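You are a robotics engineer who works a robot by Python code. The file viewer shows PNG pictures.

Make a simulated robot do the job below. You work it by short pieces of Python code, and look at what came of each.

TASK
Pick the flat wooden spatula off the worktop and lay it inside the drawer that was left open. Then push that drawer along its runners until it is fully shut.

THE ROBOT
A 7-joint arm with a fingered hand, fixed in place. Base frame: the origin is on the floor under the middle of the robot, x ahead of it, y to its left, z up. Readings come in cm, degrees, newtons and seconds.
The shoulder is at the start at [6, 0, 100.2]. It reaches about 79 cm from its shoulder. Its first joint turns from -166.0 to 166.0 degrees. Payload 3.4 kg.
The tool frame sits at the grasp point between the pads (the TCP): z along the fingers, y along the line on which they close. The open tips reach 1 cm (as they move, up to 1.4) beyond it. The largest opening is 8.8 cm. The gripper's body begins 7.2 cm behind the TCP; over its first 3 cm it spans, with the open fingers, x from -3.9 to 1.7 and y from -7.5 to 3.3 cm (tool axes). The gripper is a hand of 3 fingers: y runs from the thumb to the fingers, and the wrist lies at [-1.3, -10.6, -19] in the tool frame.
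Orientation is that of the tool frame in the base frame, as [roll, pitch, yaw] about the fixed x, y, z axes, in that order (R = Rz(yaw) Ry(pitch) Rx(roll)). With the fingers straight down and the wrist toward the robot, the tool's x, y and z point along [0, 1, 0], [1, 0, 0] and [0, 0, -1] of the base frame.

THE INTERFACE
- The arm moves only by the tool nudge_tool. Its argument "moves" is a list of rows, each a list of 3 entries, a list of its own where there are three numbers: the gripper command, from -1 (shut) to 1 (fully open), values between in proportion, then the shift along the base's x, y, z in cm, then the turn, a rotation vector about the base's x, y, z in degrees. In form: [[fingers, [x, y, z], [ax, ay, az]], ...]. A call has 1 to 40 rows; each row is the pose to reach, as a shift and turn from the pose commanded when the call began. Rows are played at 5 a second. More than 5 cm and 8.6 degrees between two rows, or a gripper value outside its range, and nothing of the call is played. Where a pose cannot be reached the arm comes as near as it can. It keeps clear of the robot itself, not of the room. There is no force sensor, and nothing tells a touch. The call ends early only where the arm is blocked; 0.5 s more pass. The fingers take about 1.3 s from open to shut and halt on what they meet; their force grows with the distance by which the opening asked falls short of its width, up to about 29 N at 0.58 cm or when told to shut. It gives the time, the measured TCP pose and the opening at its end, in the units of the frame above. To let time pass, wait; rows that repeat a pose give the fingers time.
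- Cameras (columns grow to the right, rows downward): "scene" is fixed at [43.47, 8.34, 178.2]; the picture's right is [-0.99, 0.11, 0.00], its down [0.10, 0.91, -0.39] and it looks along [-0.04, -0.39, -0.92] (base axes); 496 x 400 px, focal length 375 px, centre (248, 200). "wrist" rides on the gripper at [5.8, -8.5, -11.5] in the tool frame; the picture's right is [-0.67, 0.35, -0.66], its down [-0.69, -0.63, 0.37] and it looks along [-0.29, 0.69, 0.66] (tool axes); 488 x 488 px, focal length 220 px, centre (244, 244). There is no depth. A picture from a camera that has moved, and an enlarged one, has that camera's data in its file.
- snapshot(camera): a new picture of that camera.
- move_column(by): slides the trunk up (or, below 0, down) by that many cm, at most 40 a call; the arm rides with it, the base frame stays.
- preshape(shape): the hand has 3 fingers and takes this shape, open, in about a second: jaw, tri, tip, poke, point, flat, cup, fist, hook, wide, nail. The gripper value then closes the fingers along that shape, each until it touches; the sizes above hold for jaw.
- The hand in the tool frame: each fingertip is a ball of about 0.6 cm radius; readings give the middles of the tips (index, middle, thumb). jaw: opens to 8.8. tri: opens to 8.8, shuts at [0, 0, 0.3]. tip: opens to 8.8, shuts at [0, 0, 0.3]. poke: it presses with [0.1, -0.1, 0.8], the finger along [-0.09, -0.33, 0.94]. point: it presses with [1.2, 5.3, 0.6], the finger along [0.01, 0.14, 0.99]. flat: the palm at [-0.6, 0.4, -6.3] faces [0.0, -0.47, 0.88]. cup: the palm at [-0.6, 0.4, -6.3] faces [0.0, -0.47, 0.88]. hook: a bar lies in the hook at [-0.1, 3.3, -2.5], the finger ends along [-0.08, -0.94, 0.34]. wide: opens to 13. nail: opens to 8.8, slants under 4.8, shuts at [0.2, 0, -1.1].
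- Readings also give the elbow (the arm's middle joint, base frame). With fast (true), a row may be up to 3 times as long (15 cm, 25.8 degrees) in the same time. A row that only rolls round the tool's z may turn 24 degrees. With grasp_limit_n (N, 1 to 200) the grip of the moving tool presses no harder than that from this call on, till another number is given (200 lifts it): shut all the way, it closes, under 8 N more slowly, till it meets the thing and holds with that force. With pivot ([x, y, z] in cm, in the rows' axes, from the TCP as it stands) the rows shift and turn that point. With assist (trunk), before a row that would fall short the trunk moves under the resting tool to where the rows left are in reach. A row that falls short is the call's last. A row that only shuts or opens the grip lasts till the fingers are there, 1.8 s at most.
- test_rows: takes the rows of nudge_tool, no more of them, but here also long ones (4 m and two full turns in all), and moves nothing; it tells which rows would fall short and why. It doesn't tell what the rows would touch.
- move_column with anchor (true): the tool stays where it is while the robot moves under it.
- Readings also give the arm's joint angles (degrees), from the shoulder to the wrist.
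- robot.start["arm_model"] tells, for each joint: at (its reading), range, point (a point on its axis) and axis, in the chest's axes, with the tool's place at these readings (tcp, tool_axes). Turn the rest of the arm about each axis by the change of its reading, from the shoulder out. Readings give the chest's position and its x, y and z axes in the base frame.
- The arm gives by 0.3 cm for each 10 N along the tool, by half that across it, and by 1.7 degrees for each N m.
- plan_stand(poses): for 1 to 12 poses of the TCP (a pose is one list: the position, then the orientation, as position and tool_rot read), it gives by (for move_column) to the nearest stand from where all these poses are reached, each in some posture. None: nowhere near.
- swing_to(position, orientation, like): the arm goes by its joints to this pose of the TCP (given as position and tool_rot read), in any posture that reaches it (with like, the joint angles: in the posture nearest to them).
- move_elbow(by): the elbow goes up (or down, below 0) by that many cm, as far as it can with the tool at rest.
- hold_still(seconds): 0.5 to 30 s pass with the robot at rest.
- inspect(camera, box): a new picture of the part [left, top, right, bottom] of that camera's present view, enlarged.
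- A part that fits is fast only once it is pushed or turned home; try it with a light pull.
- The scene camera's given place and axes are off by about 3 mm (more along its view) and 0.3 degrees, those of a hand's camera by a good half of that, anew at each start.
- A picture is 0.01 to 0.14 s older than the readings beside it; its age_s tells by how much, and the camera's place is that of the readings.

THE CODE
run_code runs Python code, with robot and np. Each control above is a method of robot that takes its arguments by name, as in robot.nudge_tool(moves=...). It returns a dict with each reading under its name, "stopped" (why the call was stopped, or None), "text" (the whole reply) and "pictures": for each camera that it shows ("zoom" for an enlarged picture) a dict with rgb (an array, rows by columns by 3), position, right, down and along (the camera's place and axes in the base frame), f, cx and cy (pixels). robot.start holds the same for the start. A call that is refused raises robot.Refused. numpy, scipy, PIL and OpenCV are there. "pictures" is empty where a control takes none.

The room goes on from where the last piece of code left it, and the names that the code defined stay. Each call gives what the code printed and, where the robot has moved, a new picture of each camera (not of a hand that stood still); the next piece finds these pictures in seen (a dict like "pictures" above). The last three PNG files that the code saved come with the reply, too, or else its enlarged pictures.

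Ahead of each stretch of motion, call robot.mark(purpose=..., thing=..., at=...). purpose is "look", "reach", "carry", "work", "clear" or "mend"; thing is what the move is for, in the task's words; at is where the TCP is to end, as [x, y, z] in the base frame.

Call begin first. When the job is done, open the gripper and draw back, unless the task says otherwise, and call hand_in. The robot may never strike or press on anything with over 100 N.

Request:
begin()

```text
The code runs in /workdir/runs/start0.
t: 0.0
position: [45.19, -8.23, 110.91]
tool_rot: [-179.9, 0.0, 90.0]
opening: 8.76
shape: jaw
fingertips: [[0.46, 4.86, 0.26], [-0.92, 4.99, 0.31], [0.05, -4.96, 0.09]]
joint angles: [13.9, -9.4, -4.0, 99.3, 12.3, 55.1, -21.8]
elbow: [5.28, 0.02, 126.43]
trunk travel left (down, up): [-47.5, 11.5]
chest position: [-0.08, 0.02, 100.21]
chest axes: [[1.0, 0.0, 0.0005], [0.0, 1.0, -0.0004], [-0.0005, 0.0004, 1.0]]
at 0 s; pictures: scene, wrist
```

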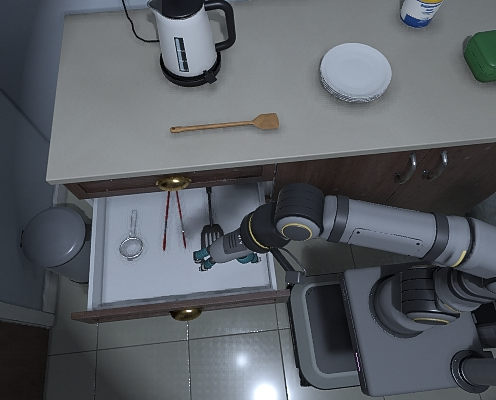

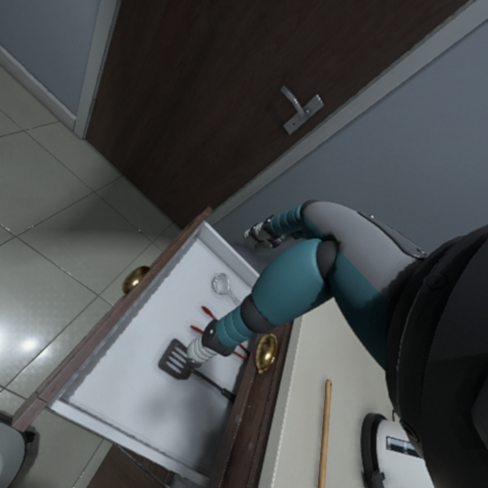

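```python
import json
s=robot.start
for k,v in s.items():
    if k not in('pictures',): print(k, v)
for c,p in s['pictures'].items():
    print(c,{k:v for k,v in p.items() if k!='rgb'})
a=robot.inspect(camera='scene',box=[150,85,300,160])
b=robot.inspect(camera='scene',box=[60,150,310,350])
```

```text
stopped None
text t: 0.0
position: [45.19, -8.23, 110.91]
tool_rot: [-179.9, 0.0, 90.0]
opening: 8.76
shape: jaw
fingertips: [[0.46, 4.86, 0.26], [-0.92, 4.99, 0.31], [0.05, -4.96, 0.09]]
joint angles: [13.9, -9.4, -4.0, 99.3, 12.3, 55.1, -21.8]
elbow: [5.28, 0.02, 126.43]
trunk travel left (down, up): [-47.5, 11.5]
chest position: [-0.08, 0.02, 100.21]
chest axes: [[1.0, 0.0, 0.0005], [0.0, 1.0, -0.0004], [-0.0005, 0.0004, 1.0]]
t 0.0
position [45.19, -8.23, 110.91]
tool_rot [-179.9, 0.0, 90.0]
opening 8.76
shape jaw
fingertips [[0.46, 4.86, 0.26], [-0.92, 4.99, 0.31], [0.05, -4.96, 0.09]]
joint angles [13.9, -9.4, -4.0, 99.3, 12.3, 55.1, -21.8]
elbow [5.28, 0.02, 126.43]
trunk travel left (down, up) [-47.5, 11.5]
chest position [-0.08, 0.02, 100.21]
chest axes [[1.0, 0.0, 0.0005], [0.0, 1.0, -0.0004], [-0.0005, 0.0004, 1.0]]
arm_model {'at': [13.86, -9.4, -3.96, 99.26, 12.28, 55.15, -21.83], 'range': [[-164.0, 164.0], [-84.0, 118.0], [-147.0, 147.0], [2.0, 147.0], [-164.0, 164.0], [-115.0, 115.0], [-172.0, 172.0]], 'point': [[6.05, -0.04, -15.32], [6.05, -0.04, 0.03], [4.82, 0.26, 7.74], [5.15, -0.07, 26.28], [14.6, -3.14, 29.72], [34.72, -9.59, 29.75], [38.93, -9.58, 24.16]], 'axis': [[-0.0005, 0.0004, -1.0], [0.2395, 0.9709, 0.0003], [-0.1581, 0.0387, 0.9867], [0.3051, 0.9522, 0.0115], [0.9523, -0.3052, 0.0014], [0.2971, 0.9282, 0.224], [0.6014, 0.0003, -0.7989]], 'slides': [False, False, False, False, False, False, False], 'tcp': [45.3, -8.31, 10.76], 'tool_axes': [[0.0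, 1.0, 0.0004], [1.0, 0.0, -0.0005], [-0.0005, 0.0004, -1.0]]}
scene {'position': array([ 43.47,   8.34, 178.2 ]), 'right': array([-0.9943,  0.1069,  0.    ]), 'down': array([ 0.0984,  0.9149, -0.3915]), 'along': array([-0.0419, -0.3893, -0.9202]), 'f': 375.4, 'cx': 248.0, 'cy': 200.0, 'age_s': 0.041}
wrist {'position': array([ 36.63,  -2.36, 122.5 ]), 'right': array([ 0.3479, -0.6707,  0.6551]), 'down': array([-0.6292, -0.6851, -0.3673]), 'along': array([ 0.6951, -0.2844, -0.6603]), 'f': 219.9, 'cx': 244.0, 'cy': 244.0, 'age_s': 0.03}
at 0 s; pictures: 002_zoom.png, 003_zoom.png
```

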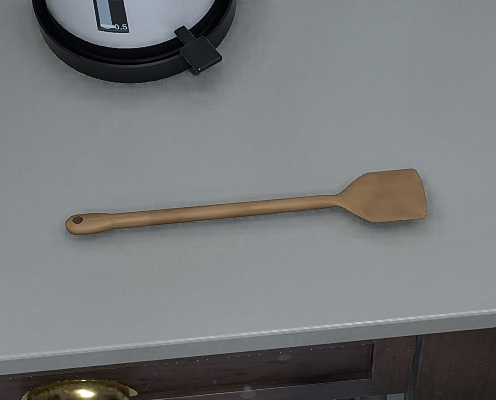

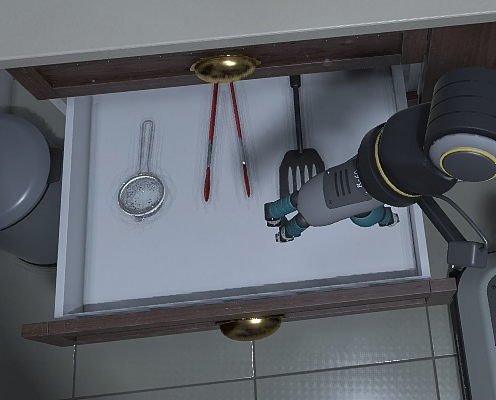

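```python
from PIL import Image
import cv2
S0=s['pictures']['scene']; W0=s['pictures']['wrist']
def ray(p,u,v):
    d=np.array(p['along'])+np.array(p['right'])*(u-p['cx'])/p['f']+np.array(p['down'])*(v-p['cy'])/p['f']
    return np.array(p['position'],float), d/np.linalg.norm(d)
def onz(p,u,v,z):
    o,d=ray(p,u,v); return o+d*(z-o[2])/d[2]
def tri(*obs):
    A=np.zeros((3,3));b=np.zeros(3);R=[]
    for p,u,v in obs:
        o,d=ray(p,u,v);M=np.eye(3)-np.outer(d,d);A+=M;b+=M@o;R.append((o,M))
    X=np.linalg.solve(A,b)
    return X.round(2),[round(float(np.linalg.norm(M@(X-o))),2) for o,M in R]
def proj(p,X):
    d=np.array(X,float)-p['position'];z=d@p['along']
    return np.array([p['cx']+p['f']*(d@p['right'])/z,p['cy']+p['f']*(d@p['down'])/z])
def crop(p,box,k,name,pts=()):
    im=Image.fromarray(np.asarray(p['rgb']).astype('uint8')).crop(box).resize(((box[2]-box[0])*k,(box[3]-box[1])*k),Image.LANCZOS)
    im=np.array(im)
    for X in pts:
        u,v=proj(p,X); cv2.circle(im,(int((u-box[0])*k),int((v-box[1])*k)),3,(255,0,255),-1)
    Image.fromarray(im).save(name)
wz1=robot.inspect(camera='wrist',box=[140,190,300,350])['pictures']['zoom']
wz2=robot.inspect(camera='wrist',box=[240,338,390,488])['pictures']['zoom']
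wz3=robot.inspect(camera='wrist',box=[0,260,228,488])['pictures']['zoom']
for z in (wz1,wz2,wz3): print({k:v for k,v in z.items() if k!='rgb'}, z['rgb'].shape)
sz1=a['pictures']['zoom'];sz2=b['pictures']['zoom']
print({k:v for k,v in sz1.items() if k!='rgb'})
```

```text
{'position': array([ 36.63,  -2.36, 122.5 ]), 'right': array([ 0.3479, -0.6707,  0.6551]), 'down': array([-0.6292, -0.6851, -0.3673]), 'along': array([ 0.6951, -0.2844, -0.6603]), 'f': 670.7, 'cx': 317.2, 'cy': 164.7, 'age_s': 0.03} (488, 488, 3)
{'position': array([ 36.63,  -2.36, 122.5 ]), 'right': array([ 0.3479, -0.6707,  0.6551]), 'down': array([-0.6292, -0.6851, -0.3673]), 'along': array([ 0.6951, -0.2844, -0.6603]), 'f': 715.4, 'cx': 13.0, 'cy': -305.8, 'age_s': 0.03} (488, 488, 3)
{'position': array([ 36.63,  -2.36, 122.5 ]), 'right': array([ 0.3479, -0.6707,  0.6551]), 'down': array([-0.6292, -0.6851, -0.3673]), 'along': array([ 0.6951, -0.2844, -0.6603]), 'f': 470.7, 'cx': 522.2, 'cy': -34.2, 'age_s': 0.03} (488, 488, 3)
{'position': array([ 43.47,   8.34, 178.2 ]), 'right': array([-0.9943,  0.1069,  0.    ]), 'down': array([ 0.0984,  0.9149, -0.3915]), 'along': array([-0.0419, -0.3893, -0.9202]), 'f': 1241.3, 'cx': 324.1, 'cy': 456.3, 'age_s': 0.041}
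at 0 s; pictures: 004_zoom.png, 005_zoom.png, 006_zoom.png
```

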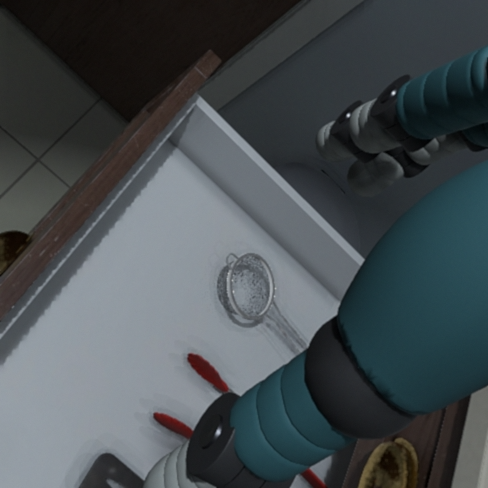

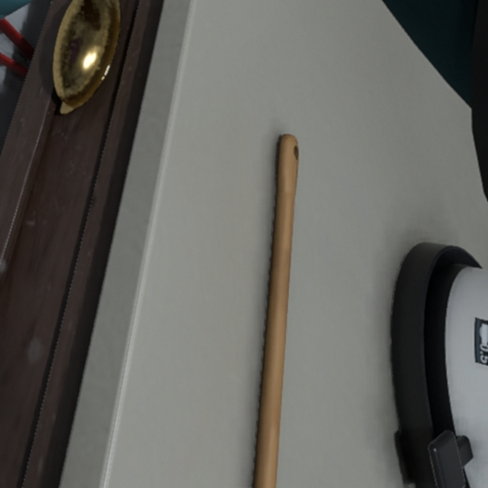

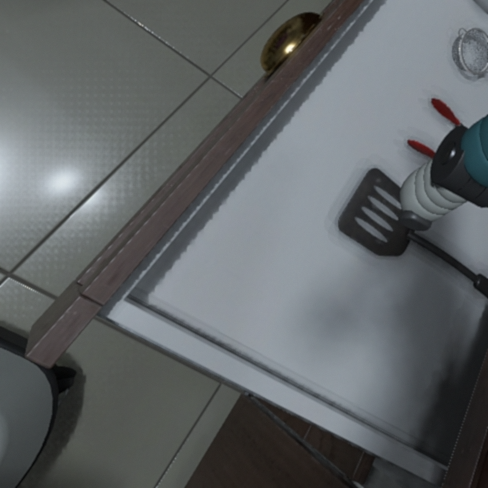

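```python
print('spat hole',tri((sz1,78,219),(wz2,296,153)))
print('spat end',tri((sz1,66,225),(wz2,288,135)))
print('tong L tip',tri((sz2,206,201),(wz1,189,355)))
print('tong R tip',tri((sz2,249,196),(wz1,154,415)))
print('strainer c',tri((sz2,141,195),(wz1,251,287)))
print('upper handle',tri((sz2,225,67),(wz2,87,45)))
sz3=robot.inspect(camera='scene',box=[60,270,140,335])['pictures']['zoom']
sz4=robot.inspect(camera='scene',box=[230,255,310,320])['pictures']['zoom']
sz5=robot.inspect(camera='scene',box=[145,275,225,340])['pictures']['zoom']
```

```text
spat hole (array([ 57.85, -52.06,  90.68]), [0.32, 0.32])
spat end (array([ 58.99, -52.03,  89.99]), [0.34, 0.34])
tong L tip (array([ 66.38, -25.7 ,  63.63]), [0.14, 0.14])
tong R tip (array([ 59.58, -25.64,  63.92]), [0.2, 0.2])
strainer c (array([ 76.17, -27.33,  65.13]), [0.11, 0.11])
upper handle (array([ 60.15, -41.06,  79.31]), [0.17, 0.17])
at 0 s; pictures: 007_zoom.png, 008_zoom.png, 009_zoom.png
```

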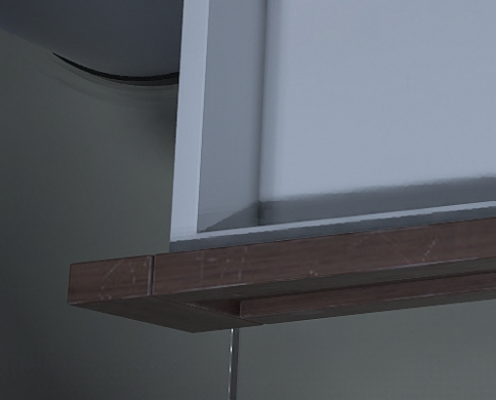

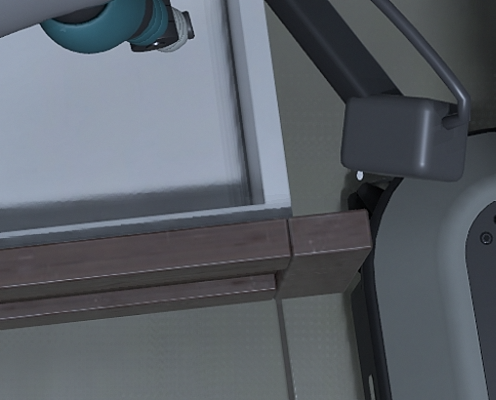

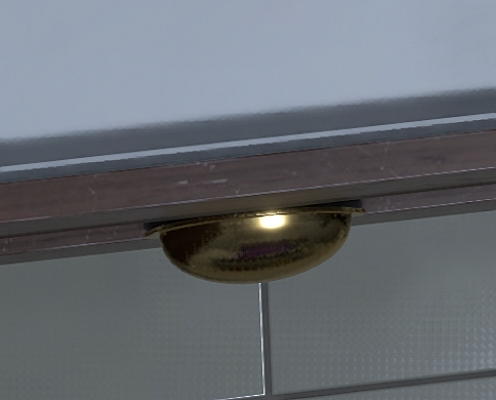

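```python
wz4=robot.inspect(camera='wrist',box=[0,370,82,452])['pictures']['zoom']
wz5=robot.inspect(camera='wrist',box=[160,190,242,272])['pictures']['zoom']
wz6=robot.inspect(camera='wrist',box=[100,240,182,322])['pictures']['zoom']
```

```text
at 0 s; pictures: 010_zoom.png, 011_zoom.png, 012_zoom.png
```

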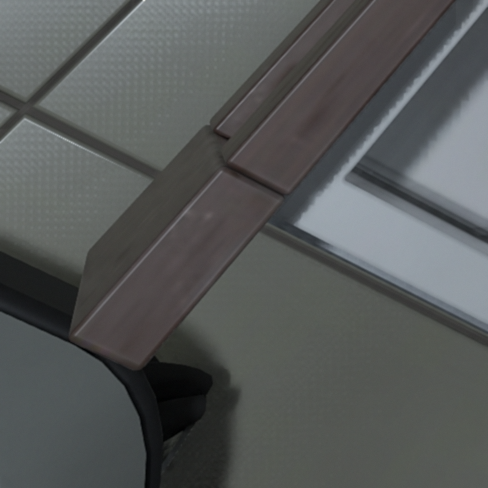

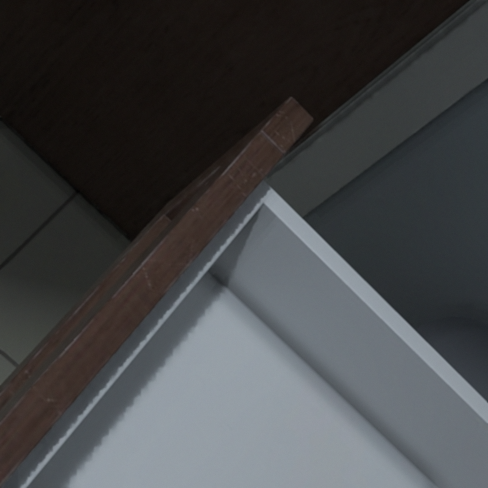

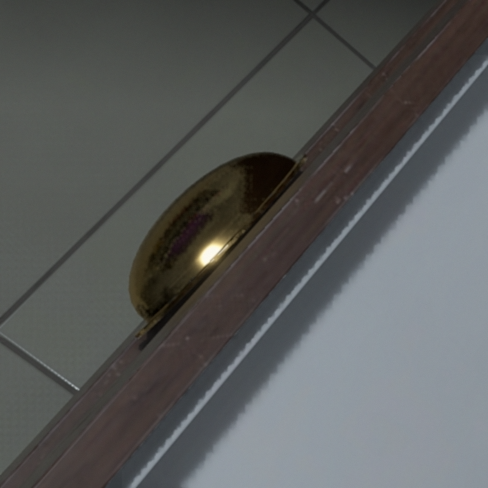

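```python
print('near end outer top',tri((sz4,372,246),(wz4,71,335)))
print('near end inner top',tri((sz4,368,210),(wz4,141,370)))
print('near seam outer',tri((sz4,292,256),(wz4,224,166)))
print('near seam inner',tri((sz4,287,219),(wz4,284,196)))
print('near box inner top corner',tri((sz4,263,204),(wz4,346,178)))
print('near bottom outer',tri((sz4,352,291),(wz4,89,251)))
print('far end outer top',tri((sz3,68,303),(wz5,291,96)))
print('far end inner top',tri((sz3,70,264),(wz5,313,119)))
print('far box inner top',tri((sz3,197,233),(wz5,264,202)))
print('far floor corner',tri((sz3,260,203),(wz5,225,287)))
print('handle ends',tri((sz5,145,232),(wz6,305,157)),tri((sz5,364,211),(wz6,139,336)))
for z in (89,90,91):
    print(z,[onz(S0,u,v,z).round(1) for u,v in [(47,179),(496,137)]],[onz(sz1,u,v,z).round(1) for u,v in [(0,357),(496,311)]],[onz(wz2,u,v,z).round(1) for u,v in [(193,0),(105,487)]])
for z in (90,):
    print([onz(sz1,u,v,z+0.6).round(1) for u,v in [(66,225),(120,220),(200,213),(280,205),(338,200),(365,174),(416,169),(427,215),(372,222)]])
```

```text
near end outer top (array([30.79, -6.43, 75.25]), [0.32, 0.32])
near end inner top (array([30.68, -8.1 , 74.75]), [0.34, 0.34])
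near seam outer (array([34.34, -6.22, 77.03]), [0.21, 0.21])
near seam inner (array([34.54, -7.34, 79.82]), [0.17, 0.17])
near box inner top corner (array([35.18, -8.51, 77.04]), [0.13, 0.13])
near bottom outer (array([30.89, -6.07, 64.85]), [0.5, 0.5])
far end outer top (array([89.84, -6.66, 72.61]), [0.08, 0.08])
far end inner top (array([89.94, -8.35, 72.49]), [0.06, 0.06])
far box inner top (array([85.52, -9.56, 69.72]), [0.05, 0.05])
far floor corner (array([ 85.44, -11.95,  62.25]), [0.0, 0.0])
handle ends (array([65.11, -6.58, 65.25]), [0.03, 0.03]) (array([54.75, -6.42, 65.82]), [0.03, 0.03])
89 [array([ 91.6, -41.1,  89. ]), array([-31.2, -41. ,  89. ])] [array([ 64.5, -40.9,  89. ]), array([ 24. , -40.8,  89. ])] [array([ 63. , -40.7,  89. ]), array([ 38.1, -40.9,  89. ])]
90 [array([ 91.1, -40.5,  90. ]), array([-30.4, -40.4,  90. ])] [array([ 64.3, -40.3,  90. ]), array([ 24.2, -40.2,  90. ])] [array([ 62.2, -39.5,  90. ]), array([ 38. , -39.7,  90. ])]
91 [array([ 90.5, -40. ,  91. ]), array([-29.5, -39.8,  91. ])] [array([ 64.1, -39.8,  91. ]), array([ 24.4, -39.7,  91. ])] [array([ 61.4, -38.4,  91. ]), array([ 38. , -38.6,  91. ])]
[array([ 58.6, -51.8,  90.6]), array([ 54.1, -51.8,  90.6]), array([ 47.4, -51.8,  90.6]), array([ 40.7, -51.9,  90.6]), array([ 35.8, -51.9,  90.6]), array([ 33.2, -54.2,  90.6]), array([ 28.9, -54.3,  90.6]), array([ 28.6, -49.6,  90.6]), array([ 33.2, -49.4,  90.6])]
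at 0 s; pictures: none, as the robot has not moved
```

```python
from scipy.spatial.transform import Rotation as Rot
print('turner',[onz(wz3,u,v,62.8).round(1) for u,v in [(375,168),(338,226),(395,257)]],[onz(sz2,u,v,62.8).round(1) for u,v in [(279,165),(280,195),(322,160),(300,150)]])
print('strainer hook',onz(sz2,138,223,65).round(1),onz(wz1,229,254,65).round(1))
print('kettle',[onz(sz1,u,v,90).round(1) for u,v in [(130,84),(195,75),(222,60)]])
print('near box', onz(sz4,263,204,69.7).round(1),onz(wz4,346,178,69.7).round(1),'near front',onz(sz4,372,246,72.5).round(1),onz(wz4,71,335,72.5).round(1))
cur=dict(position=s['position'],tool_rot=s['tool_rot'])
def Rof(r): return Rot.from_euler('xyz',r,degrees=True)
def rel(cur,g,p,R):
    return [float(g),[float(x) for x in np.array(p)-np.array(cur['position'])],[float(x) for x in (R*Rof(cur['tool_rot']).inv()).as_rotvec(degrees=True)]]
RA=Rof([180,0,0])
RP=Rot.from_euler('x',12,degrees=True)*RA
print(RP.as_matrix().round(2), RP.apply([-1.3,-10.6,-19]))
RU=Rot.from_euler('x',-40,degrees=True)*RA
rows=[rel(cur,0,[41,-51.8,98],RA),rel(cur,0,[41,-51.8,89],RA),rel(cur,0,[41,-51.8,97],RA),rel(cur,0,[60,-17,92],RA),rel(cur,0,[60,-17,62],RP),rel(cur,0,[60,-15,80],RP),rel(cur,0,[60,2,78],RU),rel(cur,0,[60,0,70],RU),rel(cur,0,[60,-44,70],RU)]
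print(robot.test_rows(moves=rows)['text'])
```

```text
turner [array([ 55.1, -23.9,  62.8]), array([ 47.9, -23.7,  62.8]), array([ 48.5, -31.9,  62.8])] [array([ 54.6, -30.8,  62.8]), array([ 54.7, -25.8,  62.8]), array([ 47.6, -31. ,  62.8]), array([ 51. , -33.1,  62.8])]
strainer hook [ 76.6 -23.   65. ] [ 77.5 -23.1  65. ]
kettle [array([ 52.7, -66.4,  90. ]), array([ 46.9, -66.8,  90. ]), array([ 44.4, -68.2,  90. ])]
near box [34.5 -9.6 69.7] [35.  -9.6 69.7] near front [30.1 -6.8 72.5] [30.8 -6.7 72.5]
[[ 1.    0.    0.  ]
 [ 0.   -0.98  0.21]
 [ 0.   -0.21 -0.98]] [-1.3         6.41804244 20.78866834]
would fall short: row 7, 8, 9 (row 7: the arm is stretched; short by 1.7 cm and 5.0 degrees; no clear posture reaches the last pose from here; with assist the robot looks for a place from which the rows are in reach)
fingertips at the last pose, as now bent (base frame): [[60.5, -47.9, 73.0], [59.1, -48.1, 73.0], [60.0, -40.3, 66.7]]
at 0 s; pictures: scene, wrist
```

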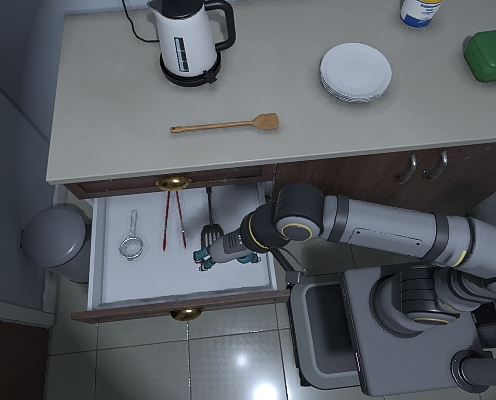

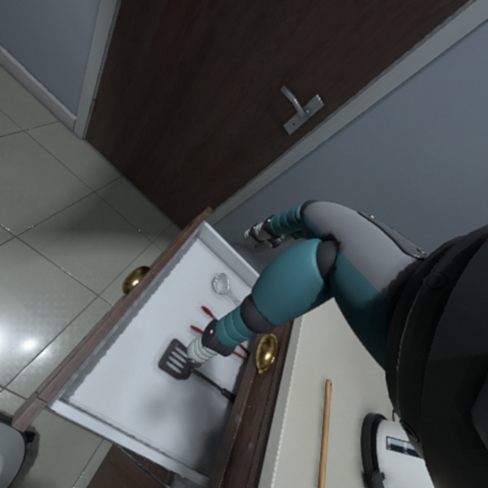

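```python
from scipy.spatial.transform import Slerp
from scipy.interpolate import CubicSpline, PchipInterpolator
cmd=dict(p=np.array(s['position'],float),R=Rof(s['tool_rot']),g=1.0)
def gval(w): return w/4.4-1
def plan(wps,vmax=4.0,wmax=7.5,nmin=2,ease=0.3,start=None):
    """wps: list of (pos,R,g); smooth path through them, ease in and out"""
    c=start or cmd
    P=[c['p']]+[np.array(w[0],float) for w in wps]; Rs=[c['R']]+[w[1] for w in wps]; G=[c['g']]+[w[2] for w in wps]
    L=[0]
    for i in range(1,len(P)):
        L.append(L[-1]+max(np.linalg.norm(P[i]-P[i-1])/vmax,np.degrees((Rs[i]*Rs[i-1].inv()).magnitude())/wmax,1e-3))
    L=np.array(L)
    fp=PchipInterpolator(L,np.array(P)); fr=Slerp(L,Rot.concatenate(Rs)); 
    n=max(nmin,int(np.ceil(L[-1]/(1-ease*0.75))))
    while True:
        t=(np.arange(n)+0.5)/n
        v=np.minimum(1,np.minimum(t,1-t)/ease+0.15) if ease>0 else np.ones(n)
        u=np.clip(np.cumsum(v)/v.sum()*L[-1],0,L[-1])
        pp=fp(u); rr=fr(u)
        dp=np.linalg.norm(np.diff(np.vstack([P[0],pp]),axis=0),axis=1).max()
        ra=Rot.concatenate([Rs[0],rr]); dr=np.degrees((ra[1:]*ra[:-1].inv()).magnitude()).max()
        if dp<=min(4.9,vmax*1.2) and dr<=min(8.4,wmax*1.12): break
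        n+=1
    gg=np.interp(u,L,G)
    return [(pp[i],rr[i],float(gg[i])) for i in range(n)]
def torows(path,c=None):
    c=c or cmd
    return [[g,[float(x) for x in p-c['p']],[float(x) for x in (R*c['R'].inv()).as_rotvec(degrees=True)]] for p,R,g in path]
def play(path,**kw):
    global last
    last=robot.nudge_tool(moves=torows(path),**kw)
    print(last['text'])
    if last['stopped'] is None:
        cmd.update(p=np.array(path[-1][0]),R=path[-1][1],g=path[-1][2])
    else:
        cmd.update(p=np.array(last['position'],float),R=Rof(last['tool_rot']),g=path[-1][2])
    return last
path=plan([([41,-51.8,96.5],RA,gval(2.6))])
print(len(path), robot.test_rows(moves=torows(path))['text'])
robot.mark(purpose='reach',thing='flat wooden spatula',at=[41,-51.8,96.5])
r=robot.preshape(shape='nail'); print(r['text'])
r=play(path)
W1=r['pictures']['wrist']; S1=r['pictures']['scene']
```

```text
16 every row is in reach
fingertips at the last pose, as now bent (base frame): [[41.5, -56.7, 96.4], [40.1, -56.8, 96.3], [41.0, -46.8, 96.4]]
t: 0.9
position: [45.23, -8.19, 110.9]
tool_rot: [180.0, 0.1, 90.0]
opening: 8.79
shape: nail
fingertips: [[0.0, 4.95, 0.16], [-0.87, -0.27, -3.48], [0.05, -4.96, 0.09]]
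joint angles: [13.8, -9.4, -3.9, 99.3, 12.2, 55.1, -21.7]
elbow: [5.28, 0.02, 126.43]
trunk travel left (down, up): [-47.5, 11.5]
chest position: [-0.08, 0.02, 100.21]
chest axes: [[1.0, 0.0, 0.0005], [0.0, 1.0, -0.0004], [-0.0005, 0.0004, 1.0]]
t: 4.9
position: [41.2, -51.83, 96.64]
tool_rot: [179.8, 0.1, -0.2]
opening: 2.64
shape: nail
fingertips: [[0.09, 1.85, -1.07], [-0.74, -0.36, -3.97], [0.08, -1.99, -1.11]]
joint angles: [39.5, 51.8, -26.6, 44.5, -2.3, 56.7, 39.9]
elbow: [22.31, -15.43, 114.11]
joints allow a turn about the tool's z of: [10.0, -70.0]
trunk travel left (down, up): [-47.5, 11.5]
chest position: [-0.09, -0.08, 100.06]
chest axes: [[1.0, 0.0, 0.0002], [0.0, 1.0, 0.0003], [-0.0002, -0.0003, 1.0]]
Traceback (most recent call last):
  File "code7", line 44, in <module>
    W1=r['pictures']['wrist']; S1=r['pictures']['scene']
       ~~~~~~~~~~~~~^^^^^^^^^
KeyError: 'wrist'
at 5 s; pictures: scene, wrist
```

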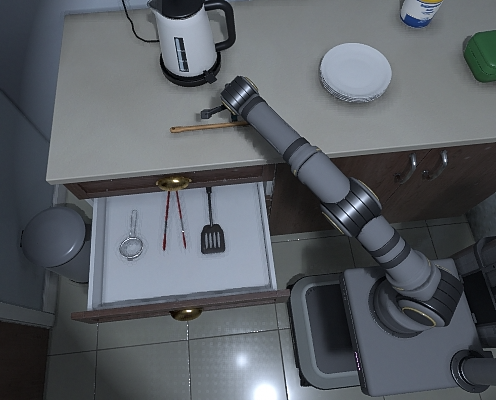

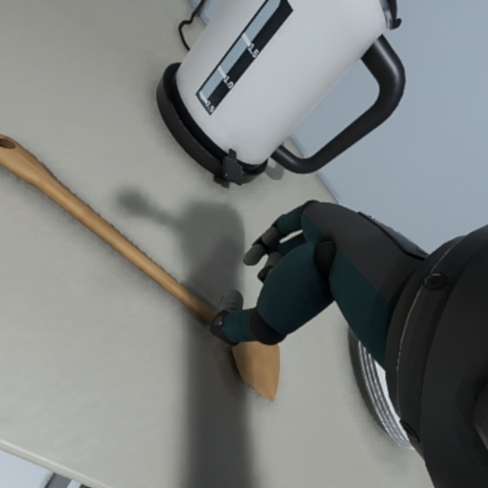

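```python
W1=seen['wrist'];S1=seen['scene']
print({k:v for k,v in W1.items() if k!='rgb'})
w1a=robot.inspect(camera='wrist',box=[0,110,122,232])['pictures']['zoom']
w1b=robot.inspect(camera='wrist',box=[130,240,300,410])['pictures']['zoom']
w1c=robot.inspect(camera='wrist',box=[0,366,122,488])['pictures']['zoom']
```

```text
{'position': array([ 47.02, -43.4 , 108.06]), 'right': array([-0.6699, -0.3445,  0.6576]), 'down': array([-0.6837,  0.6317, -0.3654]), 'along': array([-0.2896, -0.6944, -0.6588]), 'f': 219.9, 'cx': 244.0, 'cy': 244.0, 'age_s': 0.022}
at 5 s; pictures: 019_zoom.png, 020_zoom.png, 021_zoom.png
```

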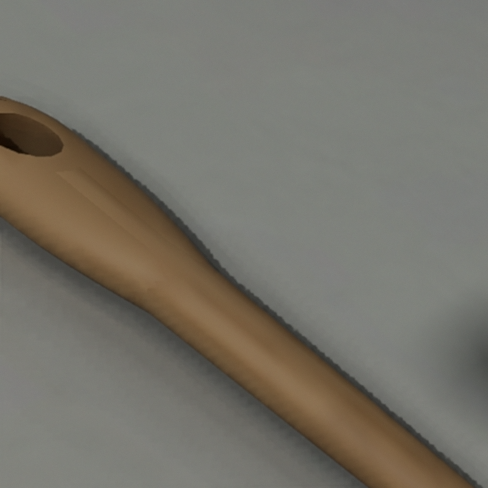

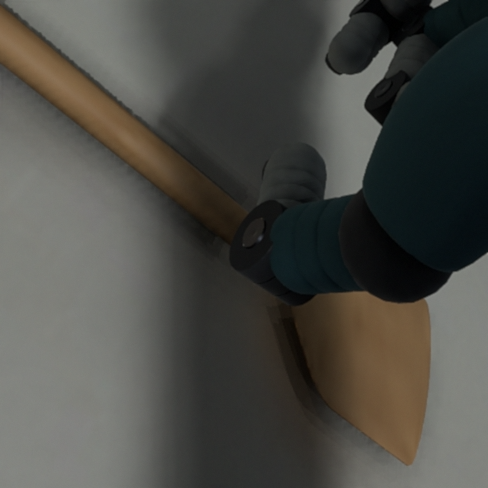

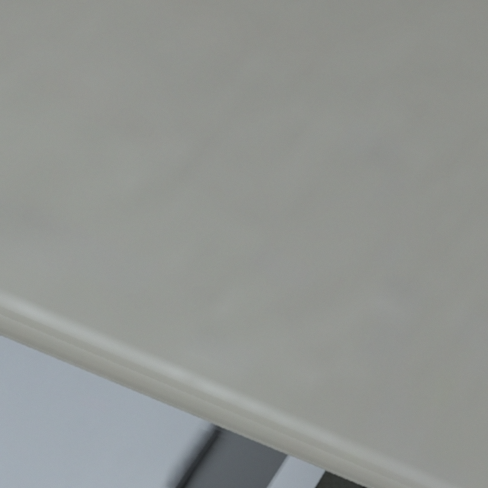

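```python
print('hole',tri((sz1,78,219),(wz2,296,153),(w1a,25,134)), tri((wz2,296,153),(w1a,25,134)), tri((sz1,78,219),(w1a,25,134)))
print('blade corner',tri((sz1,426,215),(w1b,410,464)), 'far corner',tri((sz1,416,169),(w1b,428,304)))
def plane(p,a,b):
    o,d1=ray(p,*a);_,d2=ray(p,*b);n=np.cross(d1,d2);n/=np.linalg.norm(n);return n,n@o
def line_at(pls,x):
    A=np.array([n[1:] for n,d in pls]);b=np.array([d-n[0]*x for n,d in pls])
    sol=np.linalg.lstsq(A,b,rcond=None)[0];return sol.round(2),(A@sol-b).round(2)
# handle silhouettes by colour
def edges(p,cols=None,rows=None,rng=None):
    im=np.asarray(p['rgb']).astype(float); sc=(im[...,0]-im[...,2])/(im.sum(2)+30)
    out=[]
    for c in (cols if cols is not None else rows):
        l=sc[:,c] if cols is not None else sc[c,:]
        lo,hi=rng
        seg=l[lo:hi]; th=(np.median(seg)+seg.max())/2-0.01
        i=np.where(seg>th)[0]; out.append((c,lo+i.min(),lo+i.max()+1))
    return out
eS=edges(sz1,cols=range(130,330,10),rng=(170,250)); 
eW0=edges(wz2,rows=range(230,480,10),rng=(230,320))
eW1=edges(w1b,cols=range(10,200,10),rng=(0,260))
def fit(e,swap=False):
    e=np.array(e,float);res=[]
    for y in (e[:,1],e[:,2],(e[:,1]+e[:,2])/2):
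        k=np.polyfit(e[:,0]+.5,y,1); pts=[(t,np.polyval(k,t)) for t in (e[0,0],e[-1,0])]
        res.append([q[::-1] for q in pts] if swap else pts)
    return res
fS,f0,f1=fit(eS),fit(eW0,True),fit(eW1)
pS,p0,p1=plane(sz1,*fS[2]),plane(wz2,*f0[2]),plane(w1b,*f1[2])
for x in (38,41,45,50):
    print(x,line_at([pS,p0,p1],x),line_at([p0,p1],x)[0],line_at([pS,p0],x)[0])
c=np.r_[43,line_at([p0,p1],43)[0]]
for p,f in ((sz1,fS),(wz2,f0),(w1b,f1)):
    print('width',sum(abs(n@c-d) for n,d in (plane(p,*f[0]),plane(p,*f[1]))).round(2))
eS_=plane(sz1,(0,357),(496,311)); e0=plane(wz2,(193,0),(105,487)); e1=plane(w1c,(0,298),(450,487))
print('edge',line_at([eS_,e0,e1],45),line_at([e0,e1],45),line_at([eS_,e0],45))
```

```text
hole (array([ 57.9 , -52.23,  90.55]), [0.31, 0.35, 0.06]) (array([ 58.29, -52.52,  90.15]), [0.12, 0.12]) (array([ 57.53, -51.98,  91.12]), [0.02, 0.02])
blade corner (array([ 28.69, -49.53,  90.53]), [0.11, 0.11]) far corner (array([ 28.67, -55.13,  89.45]), [0.02, 0.02])
38 (array([-52.33,  89.83]), array([ 0.01, -0.  , -0.  ])) [-52.33  89.83] [-52.35  89.82]
41 (array([-52.33,  89.82]), array([ 0.01, -0.  , -0.01])) [-52.32  89.82] [-52.35  89.81]
45 (array([-52.32,  89.81]), array([ 0.01, -0.  , -0.01])) [-52.31  89.82] [-52.35  89.79]
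50 (array([-52.31,  89.8 ]), array([ 0.01, -0.  , -0.01])) [-52.3   89.81] [-52.35  89.77]
width 1.18
width 1.13
width 1.19
edge (array([-40.65,  89.19]), array([ 0.06, -0.05, -0.03])) (array([-40.62,  89.16]), array([-0., -0.])) (array([-40.86,  88.96]), array([-0.,  0.]))
at 5 s; pictures: none, as the robot has not moved
```

```python
cmd.update(p=np.array(last['position'],float))
robot.mark(purpose='reach',thing='flat wooden spatula',at=[41.3,-52.38,88.65])
path=plan([([41.3,-52.38,91.5],RA,cmd['g']),([41.3,-52.38,88.65],RA,cmd['g'])],vmax=1.6,ease=0.4)
print(len(path))
r=play(path)
z=robot.inspect(camera='wrist',box=[170,200,330,360])
```

```text
8
t: 7.2
position: [41.18, -52.44, 89.26]
tool_rot: [179.4, -0.3, -0.2]
opening: 2.78
shape: nail
fingertips: [[0.27, 1.82, -1.23], [-0.74, -0.36, -3.97], [0.11, -1.87, -1.23]]
joint angles: [38.5, 56.1, -26.9, 51.3, -2.5, 46.0, 43.1]
elbow: [23.5, -15.87, 112.04]
joints allow a turn about the tool's z of: [20.0, -70.0]
trunk travel left (down, up): [-47.5, 11.5]
chest position: [-0.14, 0.09, 100.04]
chest axes: [[1.0, 0.0, 0.0014], [0.0, 1.0, -0.0011], [-0.0014, 0.0011, 1.0]]
at 7 s; pictures: scene, wrist, 023_zoom.png
```

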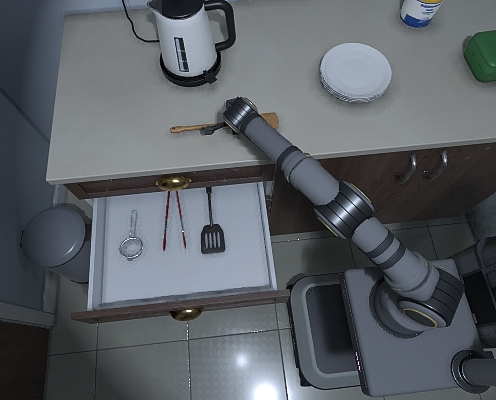

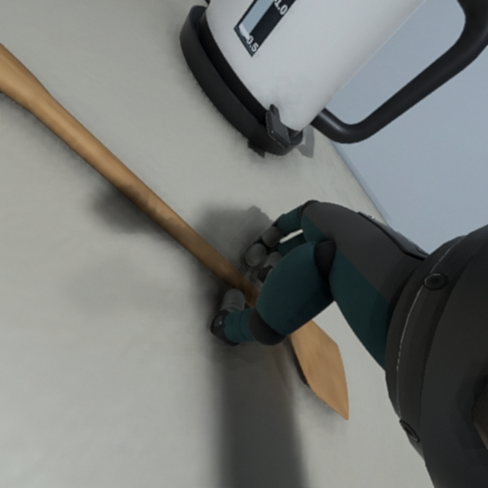

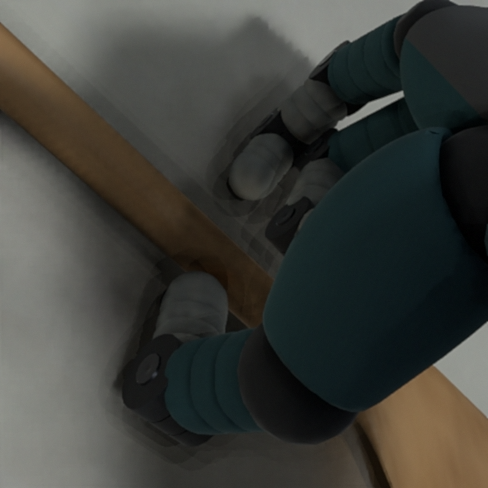

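```python
W2=seen['wrist']; w2=z['pictures']['zoom']
e2=edges(w2,cols=range(5,130,8),rng=(0,300)); f2=fit(e2); p2=plane(w2,*f2[2])
print(line_at([p0,p1,p2],43),line_at([p1,p2],43),line_at([p0,p2],43))
T=np.array(last['position']);R=Rof(last['tool_rot'])
tips=[T+R.apply(t) for t in last['fingertips']]; print(np.round(tips,2))
zz=robot.inspect(camera='wrist',box=[200,225,322,347])['pictures']['zoom']
im=np.array(zz['rgb']).astype(float); im=(255*(im/255)**0.6).astype('uint8')
q=dict(zz);q['rgb']=im
crop(q,(0,0,488,488),2,'t.png',tips+[[41.3,-52.33,89.82],[43,-52.33,89.82]])
```

```text
(array([-52.39,  89.82]), array([-0.04, -0.07,  0.1 ])) (array([-51.96,  90.54]), array([0., 0.])) (array([-52.74,  89.54]), array([0., 0.]))
[[ 41.44 -54.25  90.51]
 [ 40.42 -52.04  93.22]
 [ 41.29 -50.56  90.47]]
at 7 s; pictures: t.png
```

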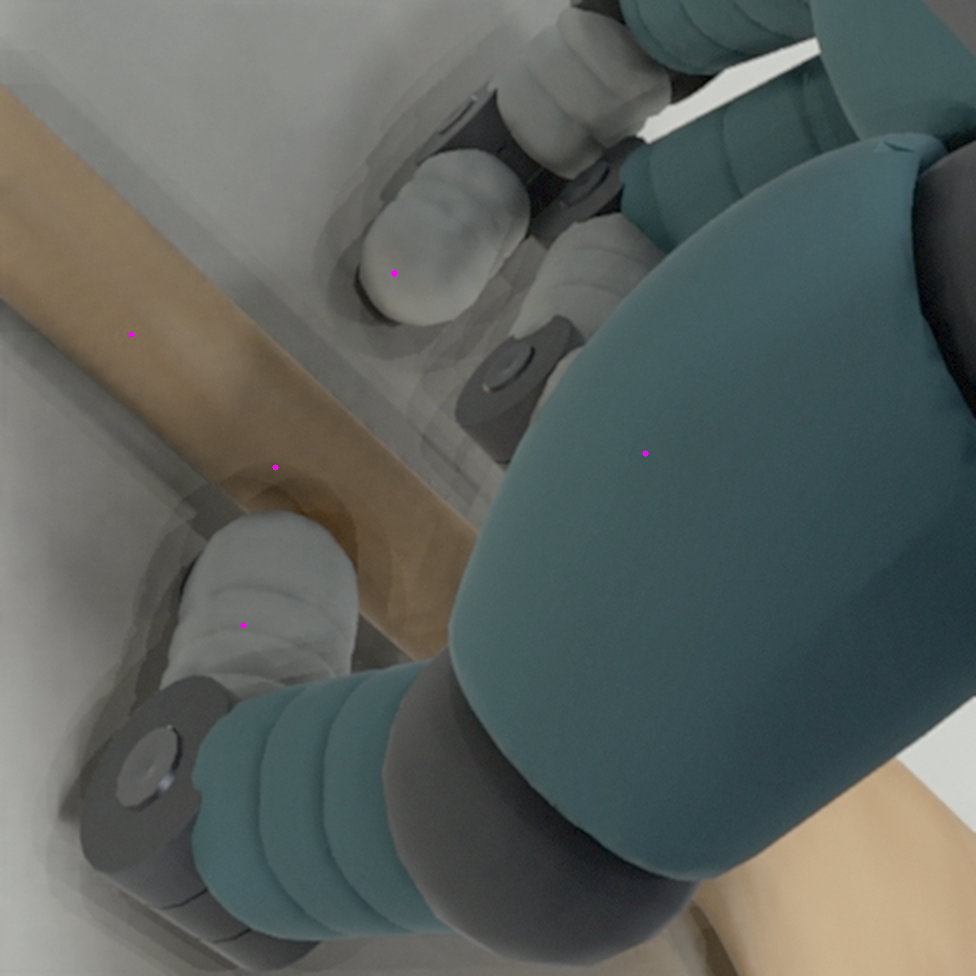

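```python
robot.mark(purpose='reach',thing='flat wooden spatula',at=[41.3,-52.2,89.2])
p=np.array([41.3,-52.2,89.15])
r=play([(p,RA,cmd['g']),(p,RA,-1.0),(p,RA,-1.0)],grasp_limit_n=5)
zz=robot.inspect(camera='wrist',box=[200,225,322,347])
```

```text
t: 8.4
position: [41.13, -52.42, 89.29]
tool_rot: [179.5, -0.1, -0.2]
opening: 1.51
shape: nail
fingertips: [[0.29, 1.25, -1.34], [-0.67, -0.19, -4.84], [0.18, -1.17, -1.33]]
joint angles: [38.1, 55.5, -27.0, 52.3, -2.6, 45.8, 43.2]
elbow: [23.02, -15.58, 112.46]
joints allow a turn about the tool's z of: [20.0, -70.0]
trunk travel left (down, up): [-47.5, 11.5]
chest position: [-0.04, -0.06, 100.13]
chest axes: [[1.0, 0.0, 0.0006], [0.0, 1.0, -0.0001], [-0.0006, 0.0001, 1.0]]
at 8 s; pictures: scene, wrist, 027_zoom.png
```

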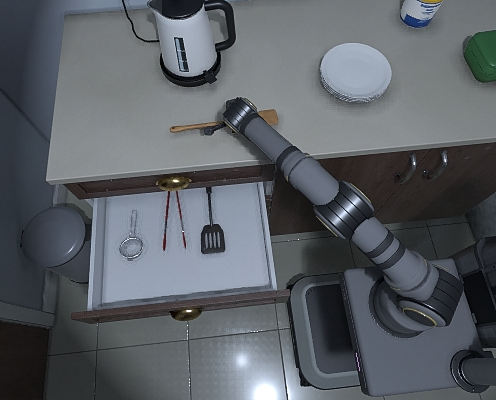

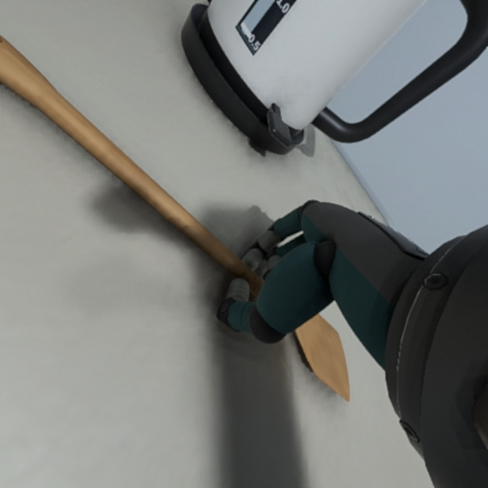

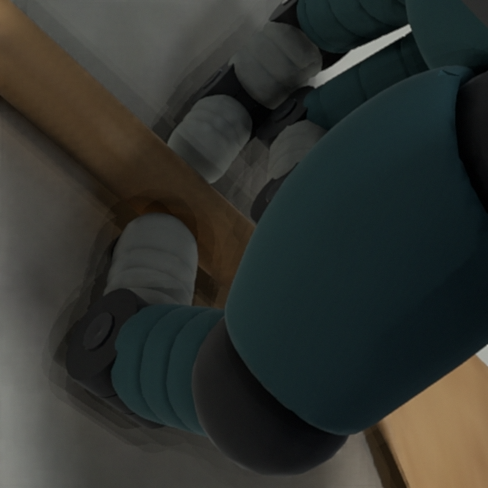

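```python
robot.mark(purpose='carry',thing='flat wooden spatula',at=[41.3,-52.2,95.0])
r=play([(np.array([41.3,-52.2,89.15+dz]),RA,-1.0) for dz in (0.7,1.5,2.3,3.1,4.0,5.0,5.8)])
zz=robot.inspect(camera='wrist',box=[200,225,322,347])
zs=robot.inspect(camera='scene',box=[150,75,300,160])
```

```text
t: 10.3
position: [41.07, -52.29, 94.92]
tool_rot: [179.8, 0.1, -0.2]
opening: 1.02
shape: nail
fingertips: [[0.34, 1.04, -1.17], [-0.67, -0.19, -4.84], [0.24, -0.97, -1.2]]
joint angles: [39.6, 53.0, -26.6, 45.7, -2.1, 54.3, 40.3]
elbow: [22.59, -15.72, 113.34]
joints allow a turn about the tool's z of: [10.0, -70.0]
trunk travel left (down, up): [-47.5, 11.5]
chest position: [0.0, -0.09, 100.13]
chest axes: [[1.0, 0.0, 0.0002], [0.0, 1.0, 0.0003], [-0.0002, -0.0003, 1.0]]
at 10 s; pictures: scene, wrist, 030_zoom.png, 031_zoom.png
```

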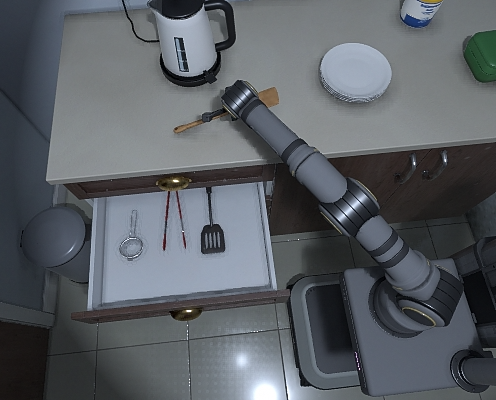

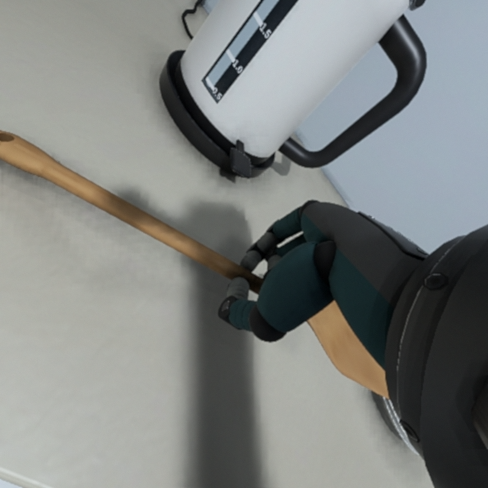

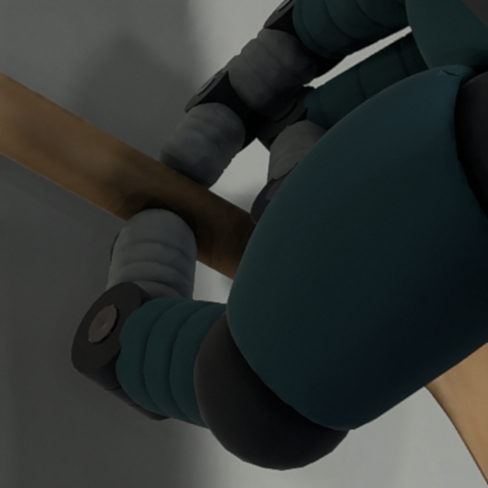

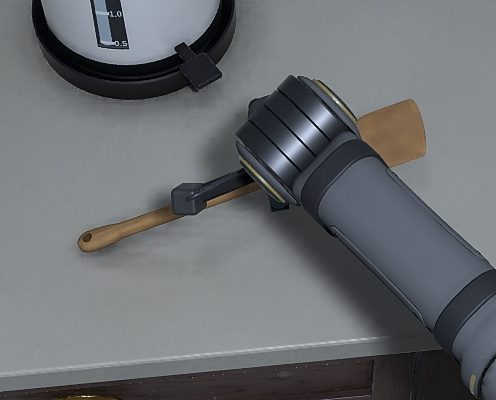

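```python
W3=seen['wrist'];S3=seen['scene'];s3=zs['pictures']['zoom'];w3=zz['pictures']['zoom']
w3a=robot.inspect(camera='wrist',box=[0,110,122,232])['pictures']['zoom']
w3b=robot.inspect(camera='wrist',box=[280,290,402,412])['pictures']['zoom']
print('hole',tri((s3,86,238),(W3,6,137)))
T=np.array(last['position']);R=Rof(last['tool_rot'])
print(np.round([T+R.apply(t) for t in last['fingertips']],2))
pa=plane(s3,(120,230),(172,212)); pb=plane(W3,(60,175),(230,269))
for x in (41.3,50,57): print(x,line_at([pa,pb],x)[0])
```

```text
hole (array([ 56.97, -52.06,  90.7 ]), [0.11, 0.11])
[[ 41.41 -53.33  96.09]
 [ 40.41 -52.08  99.76]
 [ 41.32 -51.32  96.12]]
41.3 [-55.81  91.32]
50 [-54.45  89.6 ]
57 [-53.36  88.22]
at 10 s; pictures: 033_zoom.png, 034_zoom.png
```

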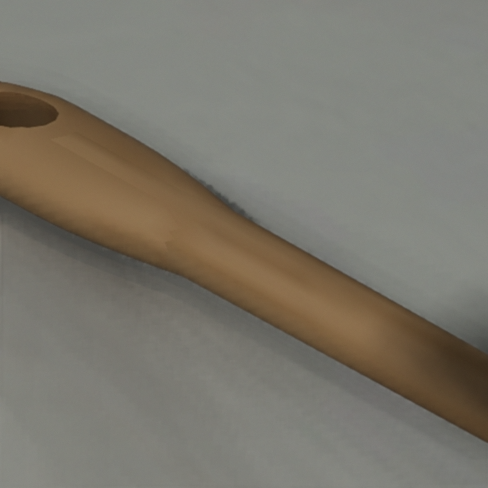

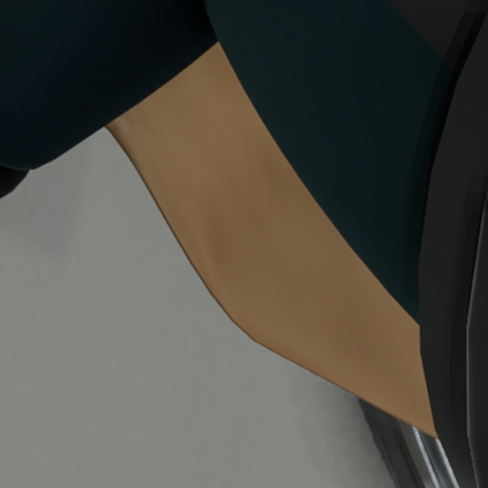

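```python
def dowel_in_tool(w,cols=range(5,120,8),rng=(0,300)):
    e=edges(w,cols=cols,rng=rng); f=fit(e); n,d=plane(w,*f[2])
    T=np.array(last['position']);R=Rof(last['tool_rot'])
    nt=R.inv().apply(n); dt=d-n@T
    zf=lambda x:(dt-nt[0]*x-nt[1]*0.03)/nt[2]
    return round(zf(0.3),2), round(np.degrees(np.arctan((zf(10.3)-zf(0.3))/10)),1)
print('before',dowel_in_tool(w3))
robot.mark(purpose='mend',thing='flat wooden spatula',at=[41.3,-52.2,95.0])
r=play([(cmd['p'],RA,-1.0)],grasp_limit_n=18)
w4=robot.inspect(camera='wrist',box=[200,225,322,347])['pictures']['zoom']
print('after',dowel_in_tool(w4))
```

```text
before (np.float64(-1.39), np.float64(23.3))
t: 11.1
position: [41.08, -52.28, 94.91]
tool_rot: [179.8, 0.1, -0.2]
opening: 0.83
shape: nail
fingertips: [[0.4, 0.89, -1.23], [-0.71, -0.2, -4.8], [0.24, -0.82, -1.39]]
joint angles: [39.6, 53.0, -26.6, 45.7, -2.1, 54.3, 40.3]
elbow: [22.59, -15.72, 113.34]
joints allow a turn about the tool's z of: [10.0, -70.0]
trunk travel left (down, up): [-47.5, 11.5]
chest position: [0.0, -0.09, 100.13]
chest axes: [[1.0, 0.0, 0.0002], [0.0, 1.0, 0.0003], [-0.0002, -0.0003, 1.0]]
after (np.float64(-1.54), np.float64(21.4))
at 11 s; pictures: scene, wrist, 036_zoom.png
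```

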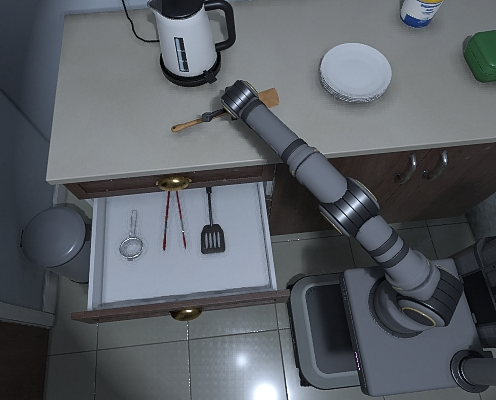

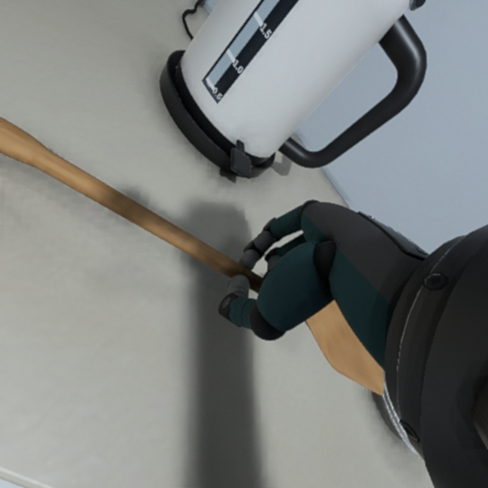

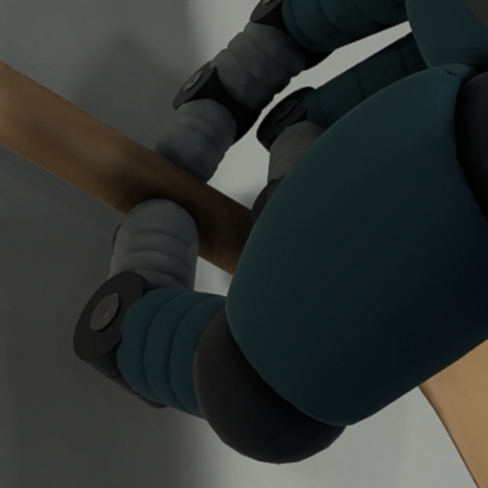

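```python
RL=Rot.from_euler('y',-18,degrees=True)*RA
path=plan([([42.5,-48.5,98.0],RL,-1.0)],vmax=1.5,wmax=4,ease=0.4)
print(len(path),robot.test_rows(moves=torows(path))['text'])
robot.mark(purpose='carry',thing='flat wooden spatula',at=[42.5,-48.5,98.0])
r=play(path)
w5=robot.inspect(camera='wrist',box=[200,225,322,347])['pictures']['zoom']
print('after',dowel_in_tool(w5))
s5=robot.inspect(camera='scene',box=[150,75,300,160])['pictures']['zoom']
```

```text
7 every row is in reach
fingertips at the last pose, as now bent (base frame): [[42.4, -49.4, 99.2], [40.2, -48.3, 102.3], [42.1, -47.7, 99.2]]
t: 13.1
position: [42.33, -48.5, 97.91]
tool_rot: [-179.9, -18.0, -0.2]
opening: 0.74
shape: nail
fingertips: [[0.44, 0.83, -1.09], [-0.71, -0.2, -4.8], [0.18, -0.8, -1.17]]
joint angles: [37.0, 34.5, -23.2, 72.0, 4.2, 36.1, 41.9]
elbow: [19.05, -11.64, 119.81]
joints allow a turn about the tool's z of: [40.0, -100.0]
trunk travel left (down, up): [-47.5, 11.5]
chest position: [-0.01, -0.08, 100.13]
chest axes: [[1.0, 0.0, 0.0003], [0.0, 1.0, 0.0002], [-0.0003, -0.0002, 1.0]]
after (np.float64(-1.47), np.float64(23.5))
at 13 s; pictures: scene, wrist, 040_zoom.png, 041_zoom.png
```

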